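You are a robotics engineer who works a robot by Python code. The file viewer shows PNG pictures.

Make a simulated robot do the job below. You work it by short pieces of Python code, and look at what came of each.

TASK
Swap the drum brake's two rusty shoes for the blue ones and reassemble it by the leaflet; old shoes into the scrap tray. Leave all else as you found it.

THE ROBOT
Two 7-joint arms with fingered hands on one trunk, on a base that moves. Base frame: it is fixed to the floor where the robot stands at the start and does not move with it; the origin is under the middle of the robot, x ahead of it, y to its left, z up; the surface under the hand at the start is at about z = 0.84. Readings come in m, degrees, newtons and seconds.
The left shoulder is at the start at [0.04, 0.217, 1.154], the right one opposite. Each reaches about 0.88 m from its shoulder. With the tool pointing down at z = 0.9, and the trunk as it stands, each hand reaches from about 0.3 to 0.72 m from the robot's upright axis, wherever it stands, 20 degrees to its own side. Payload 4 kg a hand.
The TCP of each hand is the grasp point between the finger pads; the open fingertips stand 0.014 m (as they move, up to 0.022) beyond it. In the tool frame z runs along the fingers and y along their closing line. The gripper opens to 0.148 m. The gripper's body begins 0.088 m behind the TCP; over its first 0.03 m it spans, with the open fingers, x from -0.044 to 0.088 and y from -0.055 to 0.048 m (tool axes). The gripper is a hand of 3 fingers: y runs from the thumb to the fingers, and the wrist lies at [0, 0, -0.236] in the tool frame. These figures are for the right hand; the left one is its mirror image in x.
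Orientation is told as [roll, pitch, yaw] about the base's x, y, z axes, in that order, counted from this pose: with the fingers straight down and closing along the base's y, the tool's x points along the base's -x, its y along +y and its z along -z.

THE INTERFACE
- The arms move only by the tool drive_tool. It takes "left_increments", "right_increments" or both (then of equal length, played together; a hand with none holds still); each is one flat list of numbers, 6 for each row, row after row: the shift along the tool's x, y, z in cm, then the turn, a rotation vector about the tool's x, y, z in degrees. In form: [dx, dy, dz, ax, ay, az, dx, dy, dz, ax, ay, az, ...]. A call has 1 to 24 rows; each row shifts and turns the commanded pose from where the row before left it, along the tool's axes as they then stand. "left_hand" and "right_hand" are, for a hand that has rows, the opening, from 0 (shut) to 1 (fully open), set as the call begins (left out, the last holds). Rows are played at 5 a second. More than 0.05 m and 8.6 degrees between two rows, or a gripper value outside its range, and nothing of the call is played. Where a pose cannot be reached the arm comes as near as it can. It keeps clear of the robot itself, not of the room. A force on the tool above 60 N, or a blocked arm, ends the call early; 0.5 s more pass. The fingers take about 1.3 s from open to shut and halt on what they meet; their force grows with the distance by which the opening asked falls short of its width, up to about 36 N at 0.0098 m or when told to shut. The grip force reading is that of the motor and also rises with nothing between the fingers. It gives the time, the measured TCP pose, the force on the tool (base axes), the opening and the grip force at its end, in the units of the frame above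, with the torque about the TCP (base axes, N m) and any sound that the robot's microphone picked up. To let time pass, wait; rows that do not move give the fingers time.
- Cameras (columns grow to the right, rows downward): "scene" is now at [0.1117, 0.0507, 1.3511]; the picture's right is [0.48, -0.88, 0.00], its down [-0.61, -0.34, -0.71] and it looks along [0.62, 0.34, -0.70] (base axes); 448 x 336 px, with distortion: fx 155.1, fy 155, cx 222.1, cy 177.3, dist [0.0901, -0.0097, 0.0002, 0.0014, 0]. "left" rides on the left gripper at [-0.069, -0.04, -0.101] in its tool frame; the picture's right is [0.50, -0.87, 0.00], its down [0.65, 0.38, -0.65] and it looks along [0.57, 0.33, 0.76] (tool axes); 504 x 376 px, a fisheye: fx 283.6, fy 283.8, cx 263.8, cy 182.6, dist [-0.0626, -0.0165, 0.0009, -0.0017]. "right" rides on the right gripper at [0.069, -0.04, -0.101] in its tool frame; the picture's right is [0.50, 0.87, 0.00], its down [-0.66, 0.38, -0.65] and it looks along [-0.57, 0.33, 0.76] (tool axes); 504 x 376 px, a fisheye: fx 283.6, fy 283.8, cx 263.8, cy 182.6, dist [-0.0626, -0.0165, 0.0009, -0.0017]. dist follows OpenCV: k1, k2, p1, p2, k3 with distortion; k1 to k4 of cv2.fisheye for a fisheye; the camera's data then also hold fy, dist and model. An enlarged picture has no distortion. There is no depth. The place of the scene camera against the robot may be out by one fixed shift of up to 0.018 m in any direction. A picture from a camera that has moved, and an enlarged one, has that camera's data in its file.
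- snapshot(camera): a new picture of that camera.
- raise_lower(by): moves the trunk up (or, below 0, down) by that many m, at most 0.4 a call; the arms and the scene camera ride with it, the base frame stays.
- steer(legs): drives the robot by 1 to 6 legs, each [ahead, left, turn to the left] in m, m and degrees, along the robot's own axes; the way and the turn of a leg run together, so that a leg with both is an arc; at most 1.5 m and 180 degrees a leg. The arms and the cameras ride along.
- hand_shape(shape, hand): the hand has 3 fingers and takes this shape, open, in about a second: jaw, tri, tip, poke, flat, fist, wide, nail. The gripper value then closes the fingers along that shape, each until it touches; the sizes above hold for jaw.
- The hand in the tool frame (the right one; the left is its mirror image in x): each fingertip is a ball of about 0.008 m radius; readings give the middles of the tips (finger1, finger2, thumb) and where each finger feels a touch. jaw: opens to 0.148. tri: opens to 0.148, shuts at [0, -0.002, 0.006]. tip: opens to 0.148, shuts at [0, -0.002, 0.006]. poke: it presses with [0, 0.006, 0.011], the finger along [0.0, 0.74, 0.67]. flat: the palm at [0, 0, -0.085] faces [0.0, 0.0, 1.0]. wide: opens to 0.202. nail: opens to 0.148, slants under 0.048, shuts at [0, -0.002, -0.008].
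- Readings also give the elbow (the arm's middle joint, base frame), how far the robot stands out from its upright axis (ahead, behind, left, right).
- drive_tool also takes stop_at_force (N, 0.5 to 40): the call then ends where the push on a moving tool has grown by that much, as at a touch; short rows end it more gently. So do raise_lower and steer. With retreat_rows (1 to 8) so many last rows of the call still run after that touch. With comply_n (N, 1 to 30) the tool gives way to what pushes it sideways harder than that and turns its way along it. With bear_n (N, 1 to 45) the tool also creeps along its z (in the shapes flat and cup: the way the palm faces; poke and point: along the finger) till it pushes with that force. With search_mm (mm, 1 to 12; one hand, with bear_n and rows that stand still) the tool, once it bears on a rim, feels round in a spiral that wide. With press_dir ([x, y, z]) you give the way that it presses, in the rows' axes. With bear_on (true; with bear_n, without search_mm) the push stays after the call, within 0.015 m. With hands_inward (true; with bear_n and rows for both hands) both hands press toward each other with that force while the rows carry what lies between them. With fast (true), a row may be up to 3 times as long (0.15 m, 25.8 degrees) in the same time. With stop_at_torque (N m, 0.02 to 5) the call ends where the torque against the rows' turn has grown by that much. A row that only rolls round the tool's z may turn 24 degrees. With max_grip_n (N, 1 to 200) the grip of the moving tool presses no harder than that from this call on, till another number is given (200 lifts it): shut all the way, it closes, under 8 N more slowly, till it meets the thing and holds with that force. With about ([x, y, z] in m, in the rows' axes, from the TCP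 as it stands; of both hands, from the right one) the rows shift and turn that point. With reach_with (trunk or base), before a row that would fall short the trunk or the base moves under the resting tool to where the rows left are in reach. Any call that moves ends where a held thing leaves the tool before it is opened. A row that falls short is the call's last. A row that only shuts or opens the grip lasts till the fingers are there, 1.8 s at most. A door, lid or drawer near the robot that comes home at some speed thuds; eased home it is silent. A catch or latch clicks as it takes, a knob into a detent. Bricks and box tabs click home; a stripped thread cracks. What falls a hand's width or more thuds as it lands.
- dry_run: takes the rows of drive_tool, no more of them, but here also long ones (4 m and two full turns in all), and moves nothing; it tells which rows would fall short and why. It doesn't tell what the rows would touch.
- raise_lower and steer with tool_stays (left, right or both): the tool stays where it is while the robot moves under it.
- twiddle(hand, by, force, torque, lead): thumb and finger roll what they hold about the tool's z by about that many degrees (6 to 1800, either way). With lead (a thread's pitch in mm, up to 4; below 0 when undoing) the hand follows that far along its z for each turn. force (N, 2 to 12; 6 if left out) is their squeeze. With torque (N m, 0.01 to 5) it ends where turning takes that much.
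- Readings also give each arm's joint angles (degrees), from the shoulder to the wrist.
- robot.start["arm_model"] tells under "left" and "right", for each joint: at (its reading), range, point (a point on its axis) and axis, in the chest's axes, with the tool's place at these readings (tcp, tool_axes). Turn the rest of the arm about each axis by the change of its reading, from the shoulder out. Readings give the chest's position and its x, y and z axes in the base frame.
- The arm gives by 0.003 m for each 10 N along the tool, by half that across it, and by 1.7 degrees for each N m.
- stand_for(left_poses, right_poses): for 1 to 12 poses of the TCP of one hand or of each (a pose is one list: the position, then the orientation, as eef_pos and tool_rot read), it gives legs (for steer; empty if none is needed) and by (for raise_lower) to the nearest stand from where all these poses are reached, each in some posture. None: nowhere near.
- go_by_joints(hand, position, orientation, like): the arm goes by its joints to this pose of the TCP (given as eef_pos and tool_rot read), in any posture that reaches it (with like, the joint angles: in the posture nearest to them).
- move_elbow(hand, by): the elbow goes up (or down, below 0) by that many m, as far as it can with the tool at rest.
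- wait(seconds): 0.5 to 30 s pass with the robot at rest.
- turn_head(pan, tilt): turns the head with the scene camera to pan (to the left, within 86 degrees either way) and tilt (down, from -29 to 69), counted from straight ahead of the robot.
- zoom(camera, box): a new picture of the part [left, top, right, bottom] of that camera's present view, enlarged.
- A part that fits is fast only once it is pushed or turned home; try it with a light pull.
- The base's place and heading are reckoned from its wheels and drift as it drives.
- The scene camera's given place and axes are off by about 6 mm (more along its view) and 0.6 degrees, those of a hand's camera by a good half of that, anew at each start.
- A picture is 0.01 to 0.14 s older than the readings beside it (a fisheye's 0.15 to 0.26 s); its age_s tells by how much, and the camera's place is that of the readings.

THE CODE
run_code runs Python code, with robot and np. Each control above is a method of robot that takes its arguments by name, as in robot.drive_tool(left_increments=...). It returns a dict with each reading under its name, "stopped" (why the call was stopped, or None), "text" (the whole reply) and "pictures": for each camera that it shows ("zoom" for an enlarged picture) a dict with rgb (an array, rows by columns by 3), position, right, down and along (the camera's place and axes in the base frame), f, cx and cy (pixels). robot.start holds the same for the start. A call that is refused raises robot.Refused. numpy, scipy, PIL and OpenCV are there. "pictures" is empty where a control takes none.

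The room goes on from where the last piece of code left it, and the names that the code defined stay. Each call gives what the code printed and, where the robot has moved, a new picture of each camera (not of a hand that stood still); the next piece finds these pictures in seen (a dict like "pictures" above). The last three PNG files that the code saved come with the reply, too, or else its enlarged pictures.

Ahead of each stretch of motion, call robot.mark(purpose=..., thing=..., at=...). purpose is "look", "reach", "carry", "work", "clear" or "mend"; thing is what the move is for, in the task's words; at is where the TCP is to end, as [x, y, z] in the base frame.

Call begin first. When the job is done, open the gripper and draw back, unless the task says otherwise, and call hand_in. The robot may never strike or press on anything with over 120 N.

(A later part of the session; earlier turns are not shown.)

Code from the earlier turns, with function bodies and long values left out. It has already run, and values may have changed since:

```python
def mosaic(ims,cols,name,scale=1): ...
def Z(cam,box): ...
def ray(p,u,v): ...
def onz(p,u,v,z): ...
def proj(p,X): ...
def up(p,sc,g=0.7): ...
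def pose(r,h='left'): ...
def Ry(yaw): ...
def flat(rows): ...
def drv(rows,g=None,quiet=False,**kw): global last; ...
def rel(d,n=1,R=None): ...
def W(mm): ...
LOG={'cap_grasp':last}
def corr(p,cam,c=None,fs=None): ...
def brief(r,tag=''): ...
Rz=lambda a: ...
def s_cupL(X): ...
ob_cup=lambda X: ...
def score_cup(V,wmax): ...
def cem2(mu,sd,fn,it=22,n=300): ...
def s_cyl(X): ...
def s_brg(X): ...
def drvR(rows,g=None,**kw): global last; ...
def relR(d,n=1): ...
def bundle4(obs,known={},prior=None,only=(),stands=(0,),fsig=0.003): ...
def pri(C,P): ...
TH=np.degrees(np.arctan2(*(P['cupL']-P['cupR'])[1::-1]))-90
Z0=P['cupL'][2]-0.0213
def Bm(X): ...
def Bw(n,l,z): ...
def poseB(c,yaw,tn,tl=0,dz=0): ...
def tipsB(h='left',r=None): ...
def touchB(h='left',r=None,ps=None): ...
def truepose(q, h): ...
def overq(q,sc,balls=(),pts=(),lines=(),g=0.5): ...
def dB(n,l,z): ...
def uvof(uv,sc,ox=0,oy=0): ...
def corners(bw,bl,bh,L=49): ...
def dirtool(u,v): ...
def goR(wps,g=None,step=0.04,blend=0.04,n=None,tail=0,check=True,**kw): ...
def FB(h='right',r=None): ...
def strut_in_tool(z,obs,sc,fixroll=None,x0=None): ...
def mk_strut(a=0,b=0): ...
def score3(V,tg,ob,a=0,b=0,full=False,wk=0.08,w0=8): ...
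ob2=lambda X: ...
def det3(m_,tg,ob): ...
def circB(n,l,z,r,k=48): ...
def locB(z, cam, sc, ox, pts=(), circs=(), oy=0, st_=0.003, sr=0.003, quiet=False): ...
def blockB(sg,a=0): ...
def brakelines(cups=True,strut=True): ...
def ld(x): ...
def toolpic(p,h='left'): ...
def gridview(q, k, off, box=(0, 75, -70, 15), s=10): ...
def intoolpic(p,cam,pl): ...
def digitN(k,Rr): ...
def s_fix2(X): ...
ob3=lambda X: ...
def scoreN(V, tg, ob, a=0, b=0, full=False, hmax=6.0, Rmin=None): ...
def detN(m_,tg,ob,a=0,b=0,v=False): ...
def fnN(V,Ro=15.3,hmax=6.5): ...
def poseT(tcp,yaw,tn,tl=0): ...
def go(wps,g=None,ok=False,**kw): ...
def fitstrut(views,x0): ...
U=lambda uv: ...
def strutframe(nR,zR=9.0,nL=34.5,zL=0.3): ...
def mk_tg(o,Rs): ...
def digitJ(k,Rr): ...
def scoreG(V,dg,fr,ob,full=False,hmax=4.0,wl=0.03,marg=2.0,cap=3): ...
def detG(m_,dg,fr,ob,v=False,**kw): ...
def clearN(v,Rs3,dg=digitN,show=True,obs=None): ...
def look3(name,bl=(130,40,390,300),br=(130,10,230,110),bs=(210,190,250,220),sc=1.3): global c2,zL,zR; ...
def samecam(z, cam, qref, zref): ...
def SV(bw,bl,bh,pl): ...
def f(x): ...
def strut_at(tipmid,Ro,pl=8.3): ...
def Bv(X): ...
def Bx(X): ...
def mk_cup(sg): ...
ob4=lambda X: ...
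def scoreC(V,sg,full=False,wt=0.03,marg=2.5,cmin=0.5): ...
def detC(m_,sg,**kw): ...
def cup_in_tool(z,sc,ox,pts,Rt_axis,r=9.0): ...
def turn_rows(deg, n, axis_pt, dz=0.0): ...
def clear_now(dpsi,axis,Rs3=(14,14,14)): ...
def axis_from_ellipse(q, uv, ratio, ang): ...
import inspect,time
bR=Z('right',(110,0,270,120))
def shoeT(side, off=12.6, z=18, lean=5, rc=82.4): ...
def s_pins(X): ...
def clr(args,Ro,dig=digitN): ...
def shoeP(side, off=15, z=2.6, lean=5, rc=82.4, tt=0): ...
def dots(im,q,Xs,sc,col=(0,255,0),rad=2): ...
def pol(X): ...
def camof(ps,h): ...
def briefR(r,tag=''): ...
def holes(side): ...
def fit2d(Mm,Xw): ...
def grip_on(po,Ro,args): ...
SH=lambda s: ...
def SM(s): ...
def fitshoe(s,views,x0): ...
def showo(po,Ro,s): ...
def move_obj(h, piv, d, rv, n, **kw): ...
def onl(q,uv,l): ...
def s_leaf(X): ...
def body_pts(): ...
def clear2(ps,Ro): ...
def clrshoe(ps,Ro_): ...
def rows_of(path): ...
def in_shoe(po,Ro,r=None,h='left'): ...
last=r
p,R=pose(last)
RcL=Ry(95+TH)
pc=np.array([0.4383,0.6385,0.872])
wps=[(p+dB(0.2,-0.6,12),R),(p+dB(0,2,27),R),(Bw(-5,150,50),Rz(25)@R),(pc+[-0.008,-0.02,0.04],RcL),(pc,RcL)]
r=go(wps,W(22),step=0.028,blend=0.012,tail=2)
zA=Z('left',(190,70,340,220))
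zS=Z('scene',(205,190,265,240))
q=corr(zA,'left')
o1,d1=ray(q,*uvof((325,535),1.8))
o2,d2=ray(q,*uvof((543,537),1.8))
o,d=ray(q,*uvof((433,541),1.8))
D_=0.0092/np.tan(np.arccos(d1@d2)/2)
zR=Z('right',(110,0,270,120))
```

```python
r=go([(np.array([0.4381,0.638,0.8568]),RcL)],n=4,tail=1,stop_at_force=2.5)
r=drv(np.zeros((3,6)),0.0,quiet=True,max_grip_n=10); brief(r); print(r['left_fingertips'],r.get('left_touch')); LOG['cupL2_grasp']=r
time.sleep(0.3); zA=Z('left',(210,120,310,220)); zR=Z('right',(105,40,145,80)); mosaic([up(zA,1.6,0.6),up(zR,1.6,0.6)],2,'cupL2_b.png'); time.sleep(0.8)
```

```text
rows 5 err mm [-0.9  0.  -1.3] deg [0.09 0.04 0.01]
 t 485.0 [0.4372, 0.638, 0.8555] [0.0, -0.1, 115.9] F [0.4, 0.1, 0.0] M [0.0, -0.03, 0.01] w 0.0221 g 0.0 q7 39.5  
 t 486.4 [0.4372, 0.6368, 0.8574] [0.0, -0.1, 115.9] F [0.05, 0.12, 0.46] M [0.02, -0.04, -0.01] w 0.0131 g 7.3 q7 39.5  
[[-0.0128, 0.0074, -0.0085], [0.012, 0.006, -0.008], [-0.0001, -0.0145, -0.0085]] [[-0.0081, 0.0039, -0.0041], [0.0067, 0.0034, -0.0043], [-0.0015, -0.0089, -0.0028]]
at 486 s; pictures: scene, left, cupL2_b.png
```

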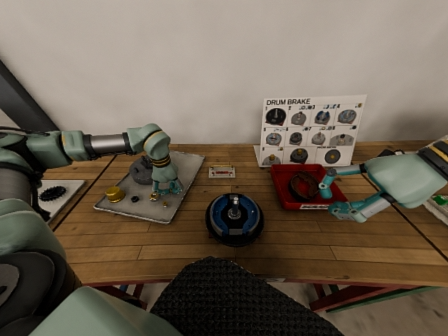

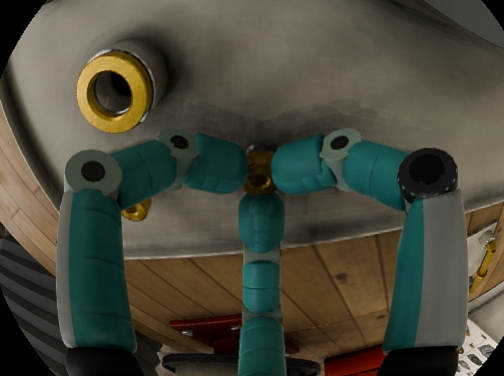

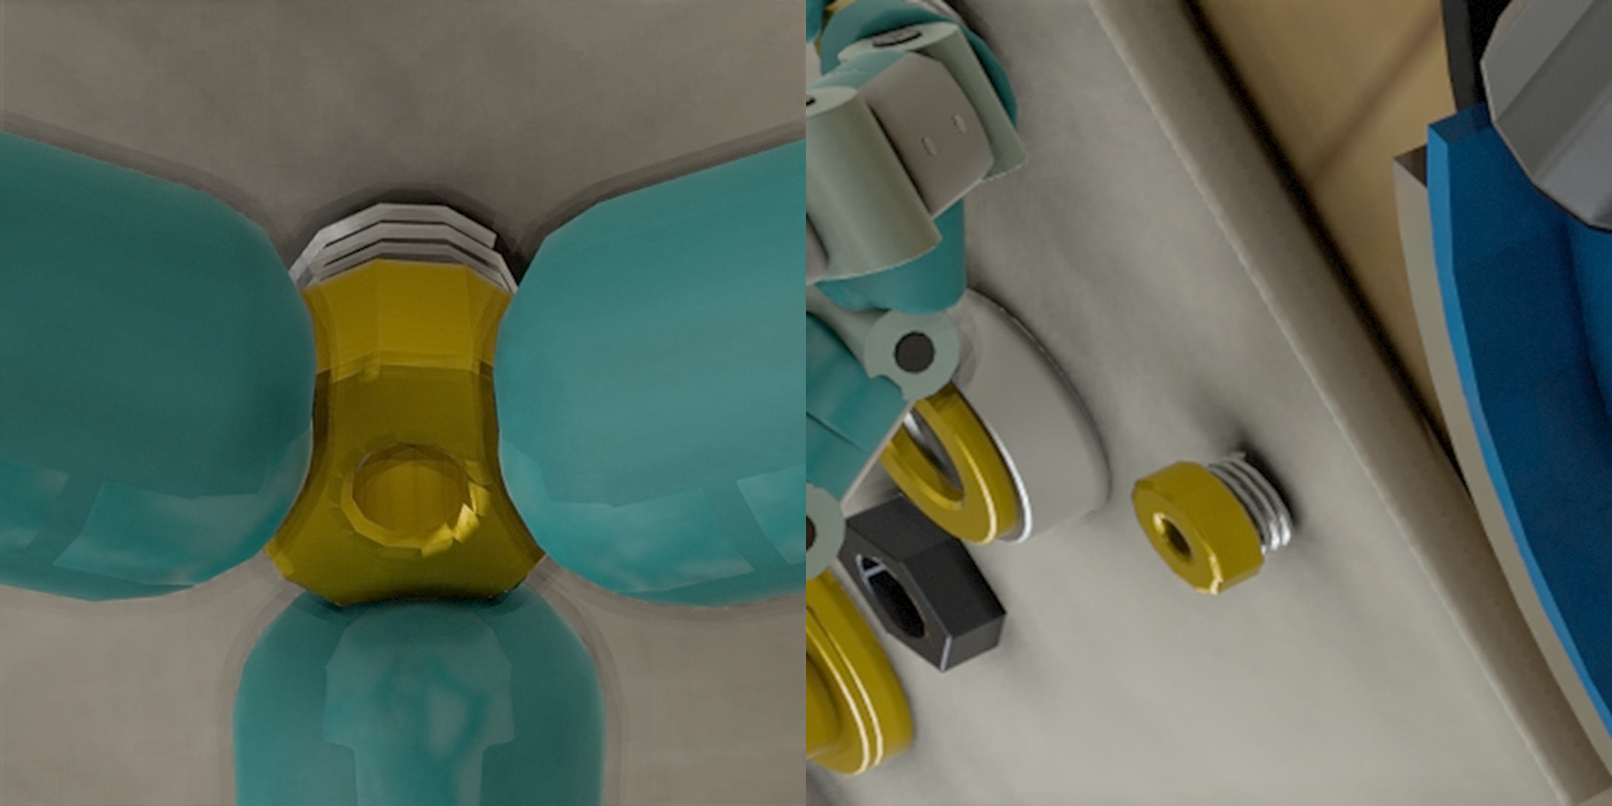

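```python
p,R=pose(last); q=corr(zA,'left'); X=onz(q,*uvof((411,495),1.6),p[2]+0.0038); print(R.T@(X-p)*1000); LOG['cup_inhand_pic']=zA
robot.mark(purpose='carry',thing='left hold-down cup',at=[float(x) for x in Bw(0,58,18.5)])
r=drv(np.vstack([rel([0,0,0.008],2),np.zeros((1,6))]),quiet=True); brief(r); print(r['left_fingertips'],r.get('left_touch'))
time.sleep(0.2); zB=Z('left',(210,120,310,220)); mosaic([up(zA,1.2,0.6),up(zB,1.2,0.6)],2,'cupL2_c.png'); time.sleep(0.5)
```

```text
[ 1.1732 -0.3236 -3.8021]
 t 487.2 [0.4374, 0.6362, 0.8642] [0.0, -0.1, 115.9] F [-0.5, -0.6, 0.4] M [-0.02, -0.04, 0.0] w 0.0123 g 7.2 q7 39.0  
[[-0.0128, 0.0074, -0.0085], [0.012, 0.006, -0.008], [0.0003, -0.0139, -0.0079]] [[-0.0079, 0.0034, -0.0047], [0.0072, 0.0044, -0.0046], [-0.0012, -0.0083, -0.0011]]
at 487 s; pictures: scene, left, cupL2_c.png
```

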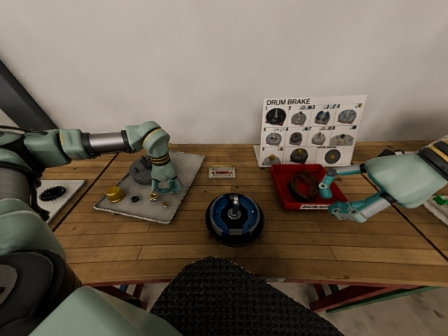

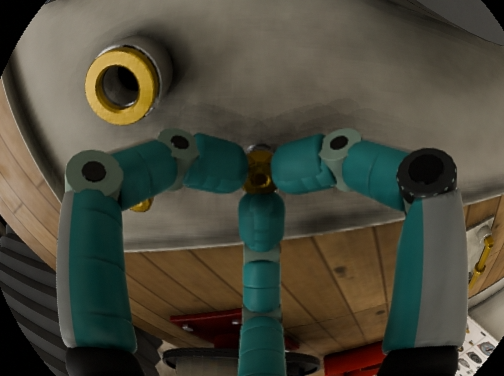

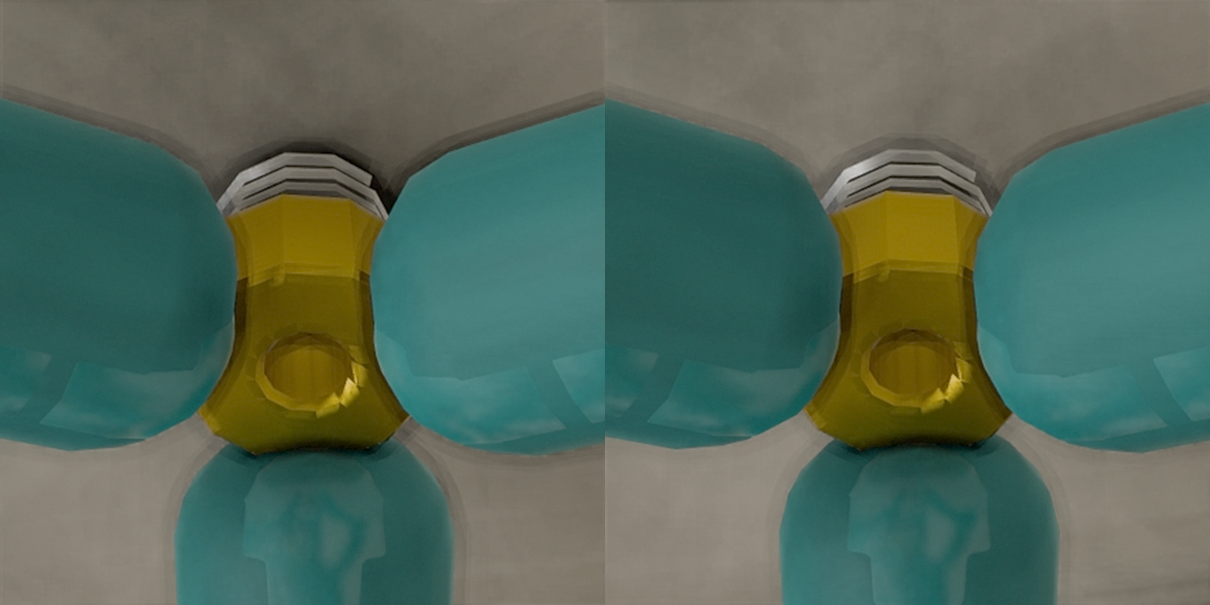

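```python
p,R=pose(last); RcL=Ry(94+TH); pH=Bw(-0.3,58,37.5)
wps=[(p+[0,-0.01,0.05],R),(Bw(0,125,48),RcL),(Bw(-1,66,44),RcL),(pH,RcL)]
r=go(wps,step=0.032,blend=0.025,tail=2); print(r['left_joint angles'],Bm(r['left_eef_pos']),r.get('left_touch'))
time.sleep(0.3); zA=Z('left',(170,60,360,250)); zS=Z('scene',(205,190,255,240)); zR=Z('right',(130,30,200,100)); mosaic([up(zA,2.4,0.5)],1,'cupL2_d.png'); mosaic([up(zS,2,0.5),up(zR,1.6,0.5)],2,'cupL2_e.png'); time.sleep(0.8)
```

```text
rows 13 err mm [0.6 2.5 0.5] deg [-0.22  0.01 -0.19]
 t 490.8 [0.3706, 0.4132, 0.9387] [0.1, 0.2, 114.7] F [0.07, 0.02, -0.48] M [-0.03, -0.01, -0.02] w 0.0125 g 6.9 q7 79.3  
[86.9, 48.4, -80.7, 134.9, -126.8, 118.4, 79.3] [ 1.2 60.1 38. ] [[-0.0078, 0.0045, -0.0048], [0.0064, 0.0054, -0.0033], [-0.0014, -0.0092, -0.002]]
at 491 s; pictures: scene, left, cupL2_d.png, cupL2_e.png
```

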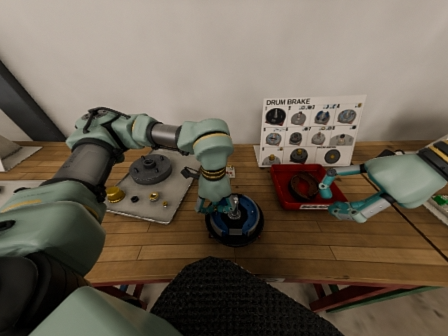

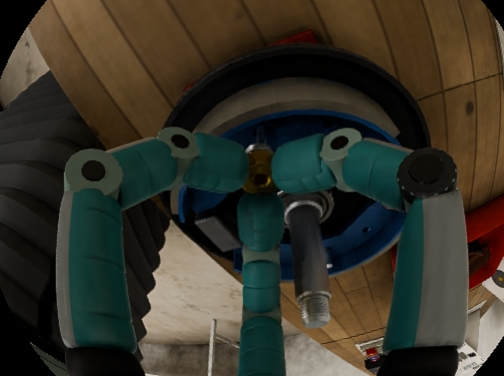

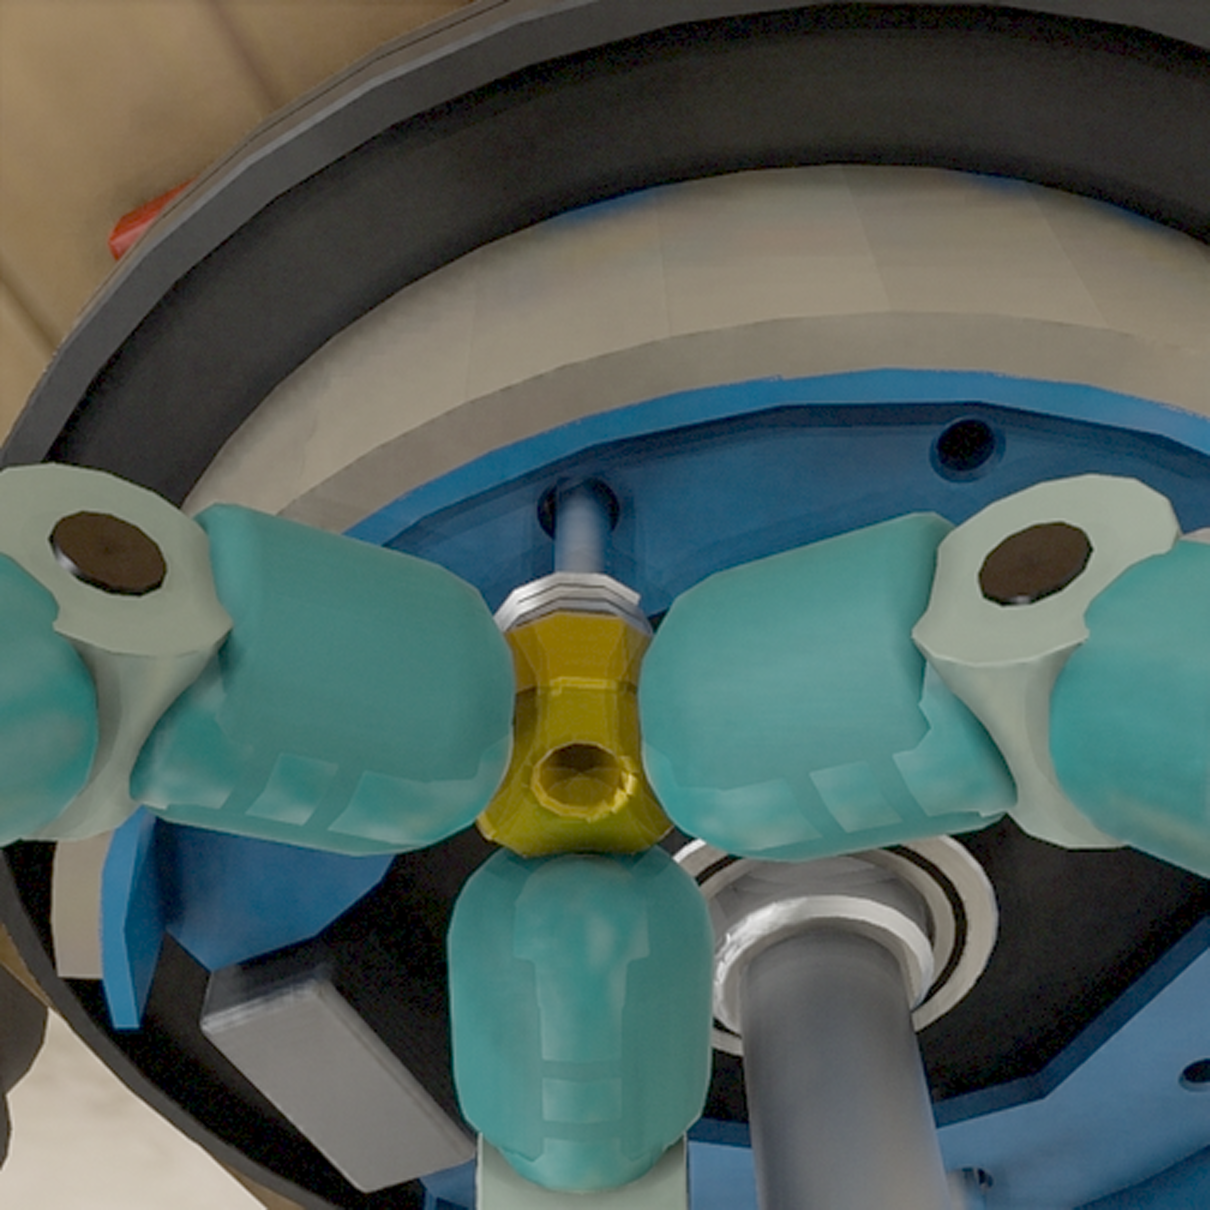

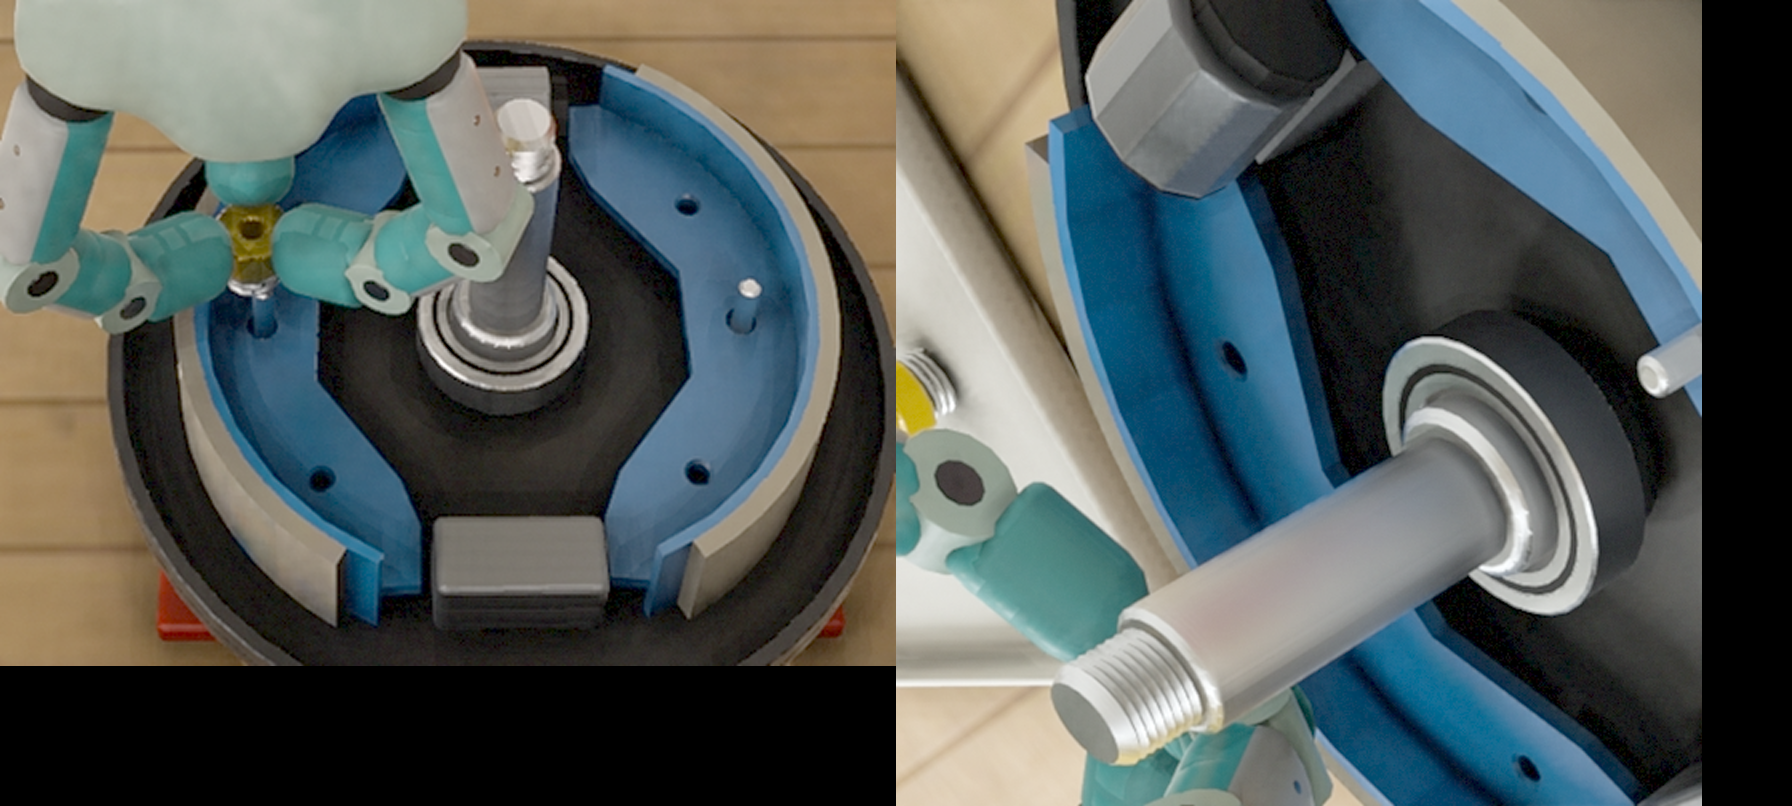

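```python
def tri(views):
    A=np.zeros((3,3)); b=np.zeros(3)
    for q,uv in views:
        o,d=ray(q,*uv); M_=np.eye(3)-np.outer(d,d); A+=M_; b+=M_@o
    X=np.linalg.solve(A,b); return X,[round(float(np.linalg.norm(np.cross(X-ray(q,*uv)[0],ray(q,*uv)[1])))*1000,2) for q,uv in views]
zF=Z('left',(200,90,380,340))
qS=locB(zS,'scene',2,0,pts=[((0,-58,19),(751,288)),((0,0,84.3),(524,119)),((0,58,2.7),(262,328))],circs=[((0,0,8.1,20.7),[(417,320),(591,320),(505,390),(445,368),(565,368),(565,270)])])
qA=locB(zA,'left',2.4,0,pts=[((0,58,2.7),(583,508))],circs=[((0,0,8.1,20.7),[(998,915),(975,862),(940,835),(985,965),(930,1022),(740,1053),(680,850),(698,838)])])
print(Bm(truepose(qA,'left')[0]))
X,e=tri([(qA,uvof((580,780),2.4)),(qS,uvof((252,229),2))]); print('top',Bm(X),e)
zb=X[2]-0.0186
print('spring foot: left cam',Bm(onz(qA,*uvof((572,640),2.4),zb)),'scene',Bm(onz(qS,*uvof((251,272),2),zb)))
print((proj(qA,[X-[0,0,0.0186],Bw(0,58,19)])+.5)*2.4,(proj(qS,[X-[0,0,0.0186],Bw(0,58,19)])+.5)*2)
```

```text
cam shift (brake mm) [ 0.5  0.2 -1.5] rot [ 0.02  0.01 -0.05] res [-0.6 -0.5 -0.4  0.3  0.3 -0.2 -0.3 -0.9  0.3  0.1  1.1  1.1]
   cam shift (brake mm) [1.7 0.5 1.1] rot [ 0.01  0.06 -0.16] res [-0.7  1.3 -0.3  0.6  1.7  0.2  0.1  0.6  0.2  0.2]
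[ 0.8 60.1 39.7]
top [ 0.7 59.5 43.1] [0.03, 0.03]
spring foot: left cam [-0.3 59.1 24.5] scene [ 1.4 60.2 24.5]
[[581.1046 633.0481]
 [581.6454 611.3911]] [[254.5546 275.1893]
 [261.383  290.6567]]
at 491 s; pictures: 890_zoom.png
```

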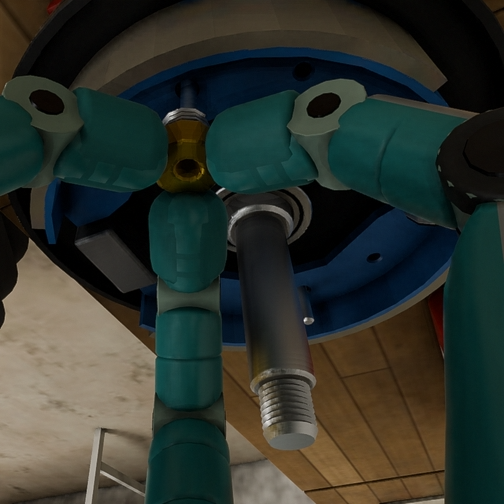

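```python
rows=np.vstack([rel(dB(-0.4,-1.9,-3),2),rel([0,0,-0.012],6),rel([0,0,-0.008],6)])
r=drv(rows,quiet=True,stop_at_force=2.0); brief(r); print(Bm(r['left_eef_pos']),r['stopped'],r.get('left_touch'))
time.sleep(0.3); zA=Z('left',(200,100,320,220)); zS=Z('scene',(210,200,235,225)); mosaic([up(zA,1.7,0.5),up(zS,2,0.5)],2,'cupL2_f.png'); time.sleep(0.8)
```

```text
t 493.6 [0.3711, 0.4099, 0.9218] [0.1, 0.2, 114.7] F [-0.7, 1.4, 0.9] M [0.01, -0.01, -0.01] w 0.0126 g 7.3 q7 80.3 STOP stopped in row 12 (left hand): the force on the tool changed by as muc 
[ 0.5 56.9 21.1] stopped in row 12 (left hand): the force on the tool changed by as much as was asked; the commanded pose now lies on the row's line, as far along as the tool got [[-0.0075, 0.0041, -0.0019], [0.0064, 0.0046, -0.0022], [-0.0012, -0.0088, -0.0013]]
at 494 s; pictures: scene, left, cupL2_f.png
```

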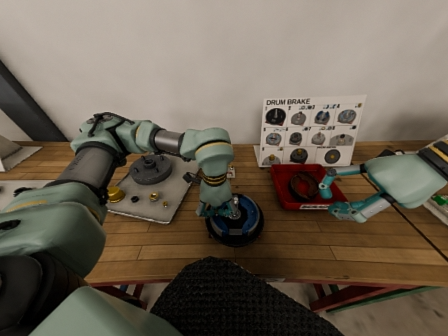

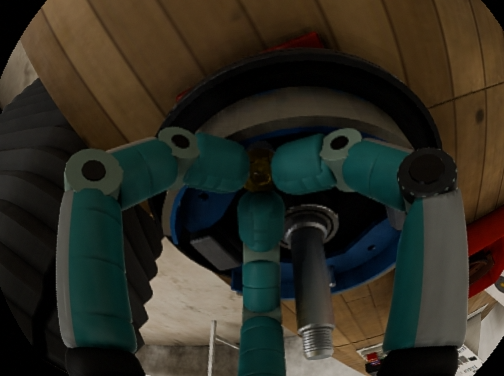

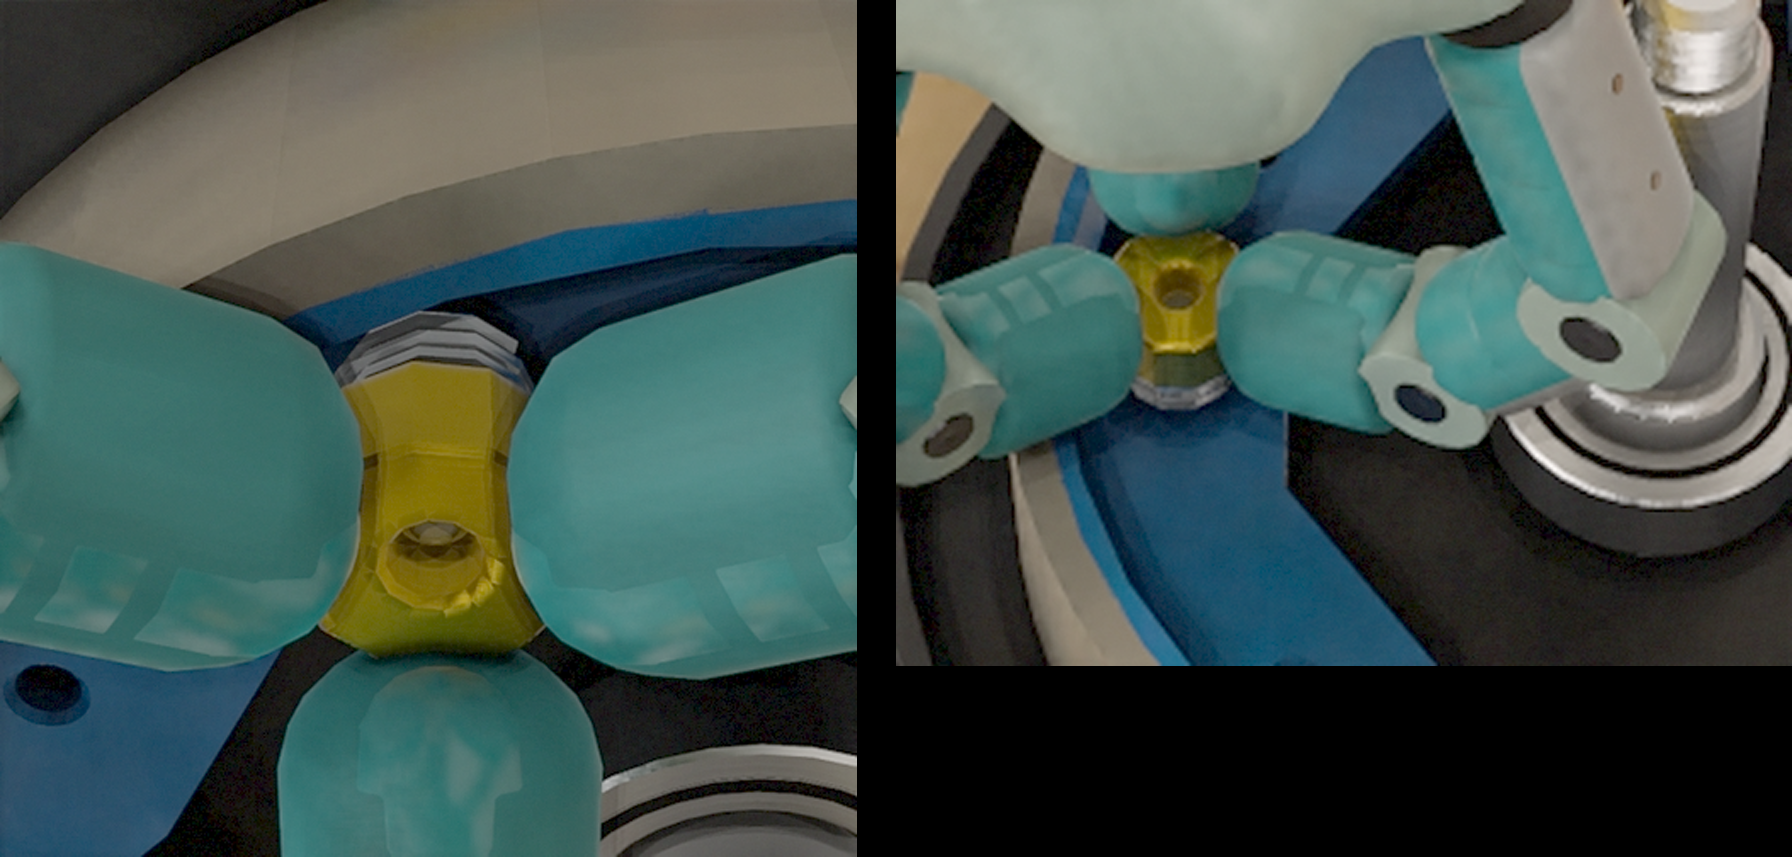

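```python
zF=Z('left',(200,110,380,370)); qS2=samecam(zS,'scene',qS,LOG.setdefault('zS_ref',None) or Z('scene',(205,190,255,240)))
mosaic([up(zF,2.2,0.5)],1,'cupL2_g.png')
qA=corr(zA,'left'); X,e=tri([(qA,uvof((438,566),1.7)),(qS2,uvof((1178,286),2,896))]); print('top',Bm(X),e)
p,R=pose(last); print('in hand',R.T@(X-p)*1000)
for z_ in (17.,19.): print('pin top',Bm(onz(qA,*uvof((432,530),1.7),Z0+z_/1000)))
time.sleep(0.6)
```

```text
top [ 0.1 57.2 23.7] [0.05, 0.05]
in hand [-0.3672  0.3928 -2.6484]
pin top [-1.5 54.9 17. ]
pin top [-0.7 56.4 19. ]
at 494 s; pictures: cupL2_g.png
```

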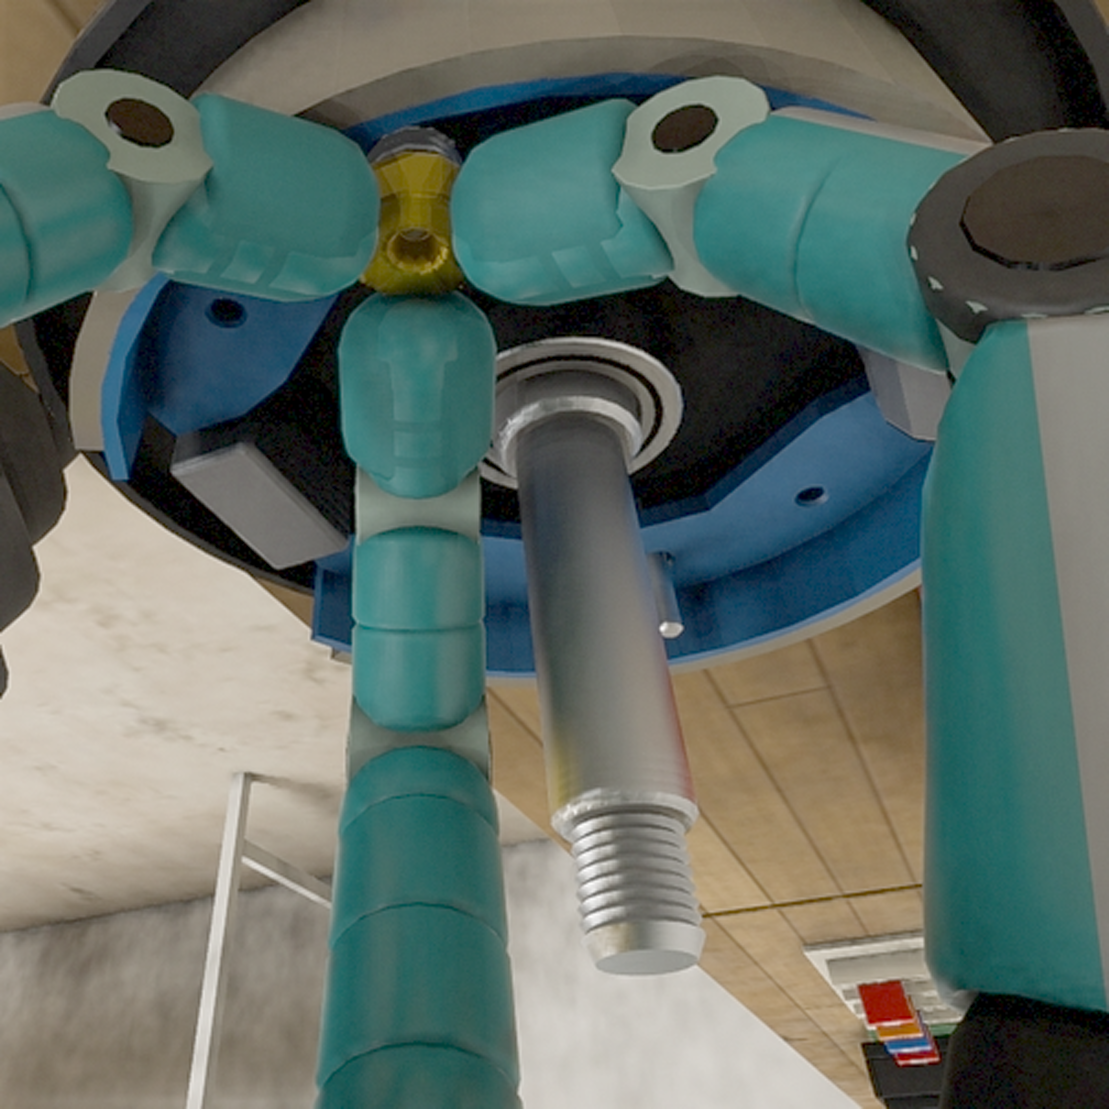

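```python
robot.mark(purpose='work',thing='left hold-down cup',at=[float(x) for x in Bw(0,58,18.5)])
rows=np.vstack([rel(dB(0,0.7,0),1),np.zeros((1,6)),np.tile([0,0,0,0,0,8.4],(8,1)),np.zeros((2,6))])
d=robot.dry_run(left_increments=flat(rows))['text'].split('\n')[0]; assert 'every row' in d,d
r=drv(rows,quiet=True,bear_n=3,stop_at_torque=0.15); brief(r); print(Bm(r['left_eef_pos']),r['stopped'],r.get('left_touch'),r['left_fingertips'])
time.sleep(0.3); zA=Z('left',(200,100,320,220)); zS=Z('scene',(210,200,235,225)); mosaic([up(zA,1.7,0.5),up(zS,2,0.5)],2,'cupL2_h.png'); time.sleep(0.8)
```

```text
t 496.7 [0.3712, 0.4115, 0.9209] [0.1, 0.2, 47.5] F [-0.05, 0.66, 2.06] M [0.01, 0.02, 0.04] w 0.0125 g 9.9 q7 17.7  
[ 1.1 58.3 20.2] None [[-0.0085, 0.004, -0.0011], [0.007, 0.0031, -0.0023], [-0.0007, -0.0088, -0.0022]] [[-0.0121, 0.0075, -0.009], [0.012, 0.0058, -0.0082], [-0.0003, -0.0148, -0.0089]]
at 497 s; pictures: scene, left, cupL2_h.png
```

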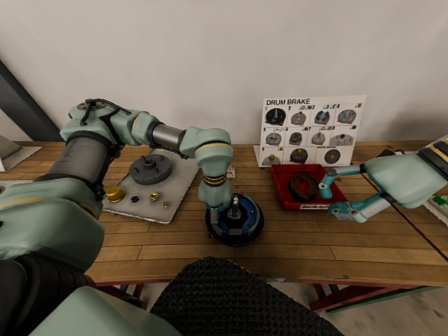

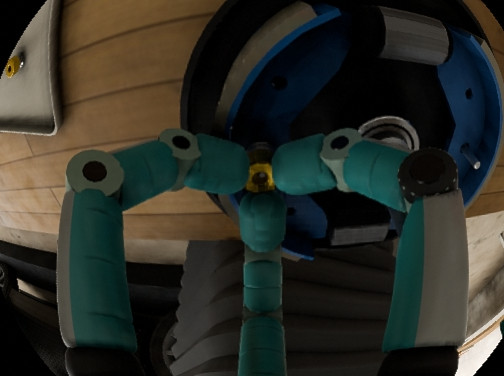

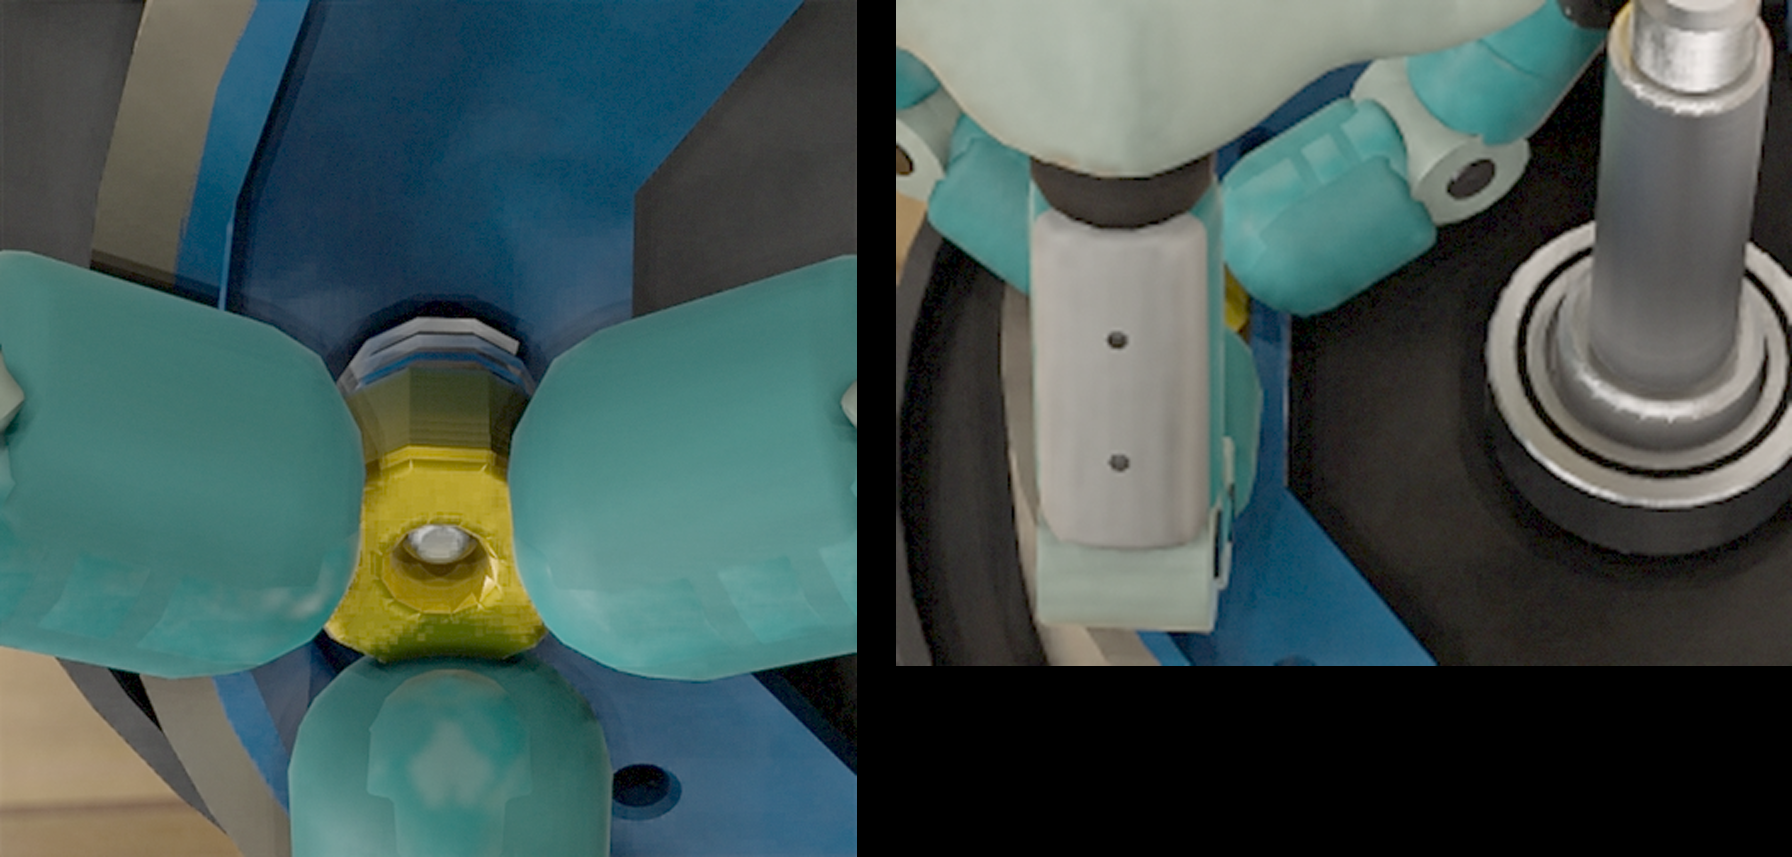

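```python
rows=np.vstack([np.zeros((1,6)),np.tile([0,0,0,0,0,-20],(3,1)),rel([0,0,-0.0012],1),np.zeros((1,6))])
r=drv(rows,W(18),quiet=True,stop_at_force=4); brief(r); print(Bm(r['left_eef_pos']),r.get('left_touch'))
assert not r['stopped']
r=drv(np.zeros((2,6)),0.0,quiet=True,max_grip_n=14); brief(r); print(r.get('left_touch'),r['left_fingertips'])
time.sleep(0.2); zA=Z('left',(200,100,320,220))
rows=np.vstack([np.tile([0,0,0,0,0,5],(12,1)),np.zeros((1,6))])
r=drv(rows,quiet=True,bear_n=2,stop_at_torque=0.14); brief(r); print(Bm(r['left_eef_pos']),r['stopped'],r.get('left_touch'))
time.sleep(0.3); zB=Z('left',(200,100,320,220)); mosaic([up(zA,1.7,0.5),up(zB,1.7,0.5)],2,'cupL2_i.png'); time.sleep(0.8)
```

```text
t 498.5 [0.3717, 0.4109, 0.9189] [0.2, 0.3, 107.7] F [0.2, 0.6, 1.6] M [0.06, 0.02, 0.02] w 0.0193 g 0.1 q7 73.4  
[ 1.4 57.6 18.2] [[-0.0145, 0.0074, -0.0019], None, None]
 t 499.6 [0.3717, 0.4108, 0.9191] [0.2, 0.3, 107.7] F [0.55, 0.97, 2.99] M [-0.01, -0.02, 0.01] w 0.0144 g 5.3 q7 73.3  
[[-0.0088, 0.0043, -0.0044], [0.008, 0.0042, -0.004], [0.0011, -0.0092, -0.0038]] [[-0.0126, 0.0069, -0.0091], [0.012, 0.007, -0.0083], [-0.0003, -0.0149, -0.0089]]
 t 502.8 [0.369, 0.4098, 0.9204] [0.1, 0.1, 48.0] F [-0.8, 1.2, 0.4] M [0.0, -0.01, 0.1] w 0.0124 g 13.9 q7 17.9  
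[-1.5 57.5 19.7] None [[-0.0066, 0.0056, -0.0015], [0.0085, 0.0042, -0.0005], [0.0013, -0.0091, -0.0024]]
at 503 s; pictures: scene, cupL2_i.png
```

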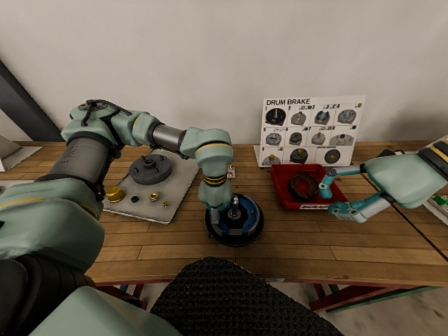

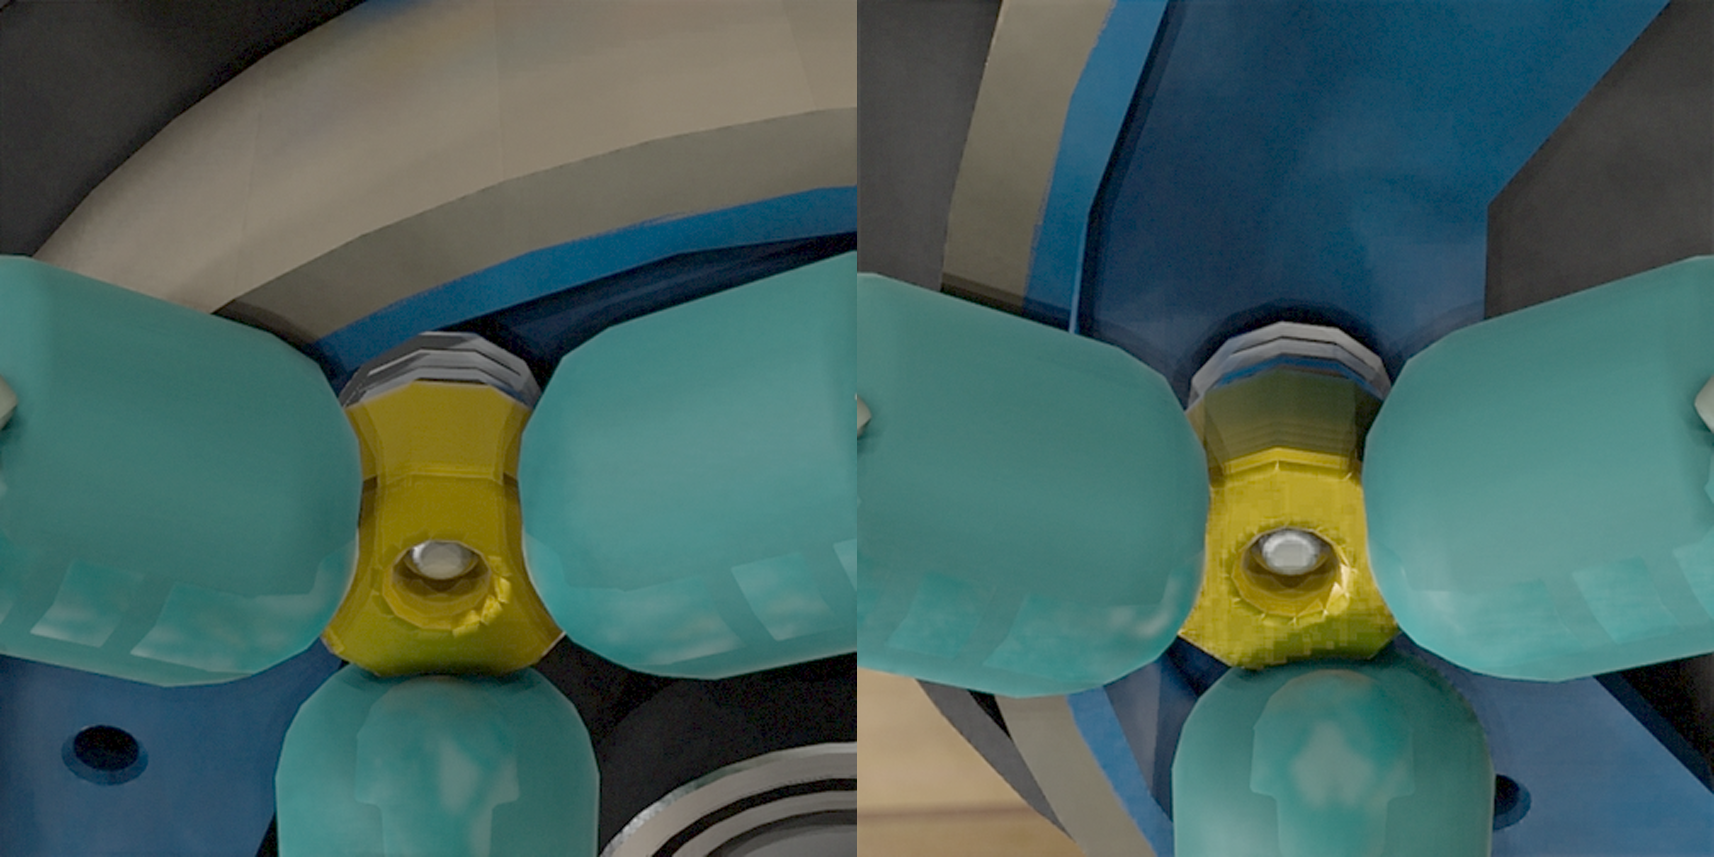

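```python
rows=np.vstack([np.zeros((1,6)),np.tile([0,0,0,0,0,-17],(2,1)),rel(dB(0.6,0.4,-0.9),1),np.zeros((1,6))])
r=drv(rows,W(18),quiet=True,stop_at_force=4); brief(r); print(Bm(r['left_eef_pos']),r.get('left_touch'))
assert not r['stopped']
time.sleep(0.2); z0_=Z('left',(200,100,320,220))
r=drv(np.zeros((3,6)),0.0,quiet=True,max_grip_n=18); brief(r); print(r.get('left_touch'),r['left_fingertips'])
time.sleep(0.2); zA=Z('left',(200,100,320,220))
rows=np.vstack([np.tile([0,0,0,0,0,2.5],(13,1)),np.zeros((2,6))])
r=drv(rows,quiet=True,stop_at_torque=0.13); brief(r); print(Bm(r['left_eef_pos']),r['stopped'],r.get('left_touch'))
time.sleep(0.3); zB=Z('left',(200,100,320,220)); mosaic([up(z0_,1.3,0.5),up(zA,1.3,0.5),up(zB,1.3,0.5)],3,'cupL2_j.png'); time.sleep(0.8)
```

```text
t 504.6 [0.3713, 0.4124, 0.9199] [0.3, 0.1, 81.7] F [0.2, 0.3, 2.9] M [0.04, 0.04, 0.0] w 0.0192 g 0.1 q7 49.1  
[ 1.5 59.1 19.2] [[-0.0134, 0.0093, -0.0015], None, None]
 t 505.9 [0.37, 0.4109, 0.9197] [0.3, 0.2, 81.6] F [-0.08, 0.42, 3.57] M [-0.07, 0.0, 0.02] w 0.0135 g 4.9 q7 48.9  
[[-0.0077, 0.005, -0.0031], [0.0078, 0.0052, -0.0025], [-0.0007, -0.0093, -0.004]] [[-0.0123, 0.007, -0.0086], [0.013, 0.0074, -0.0088], [0.0006, -0.0137, -0.0094]]
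 t 508.5 [0.3704, 0.4109, 0.9198] [-0.1, 0.0, 63.0] F [-0.2, 1.1, 1.4] M [-0.03, -0.01, 0.14] w 0.013 g 17.6 q7 31.7 STOP stopped in row 9 (left hand): the torque grew by the amount asked; the 
[ 0.2 58.1 19.1] stopped in row 9 (left hand): the torque grew by the amount asked; the commanded pose is now the measured one [[-0.007, 0.0042, -0.0019], [0.0089, 0.0041, -0.0023], [-0.0005, -0.0095, -0.002]]
at 509 s; pictures: scene, left, cupL2_j.png
```

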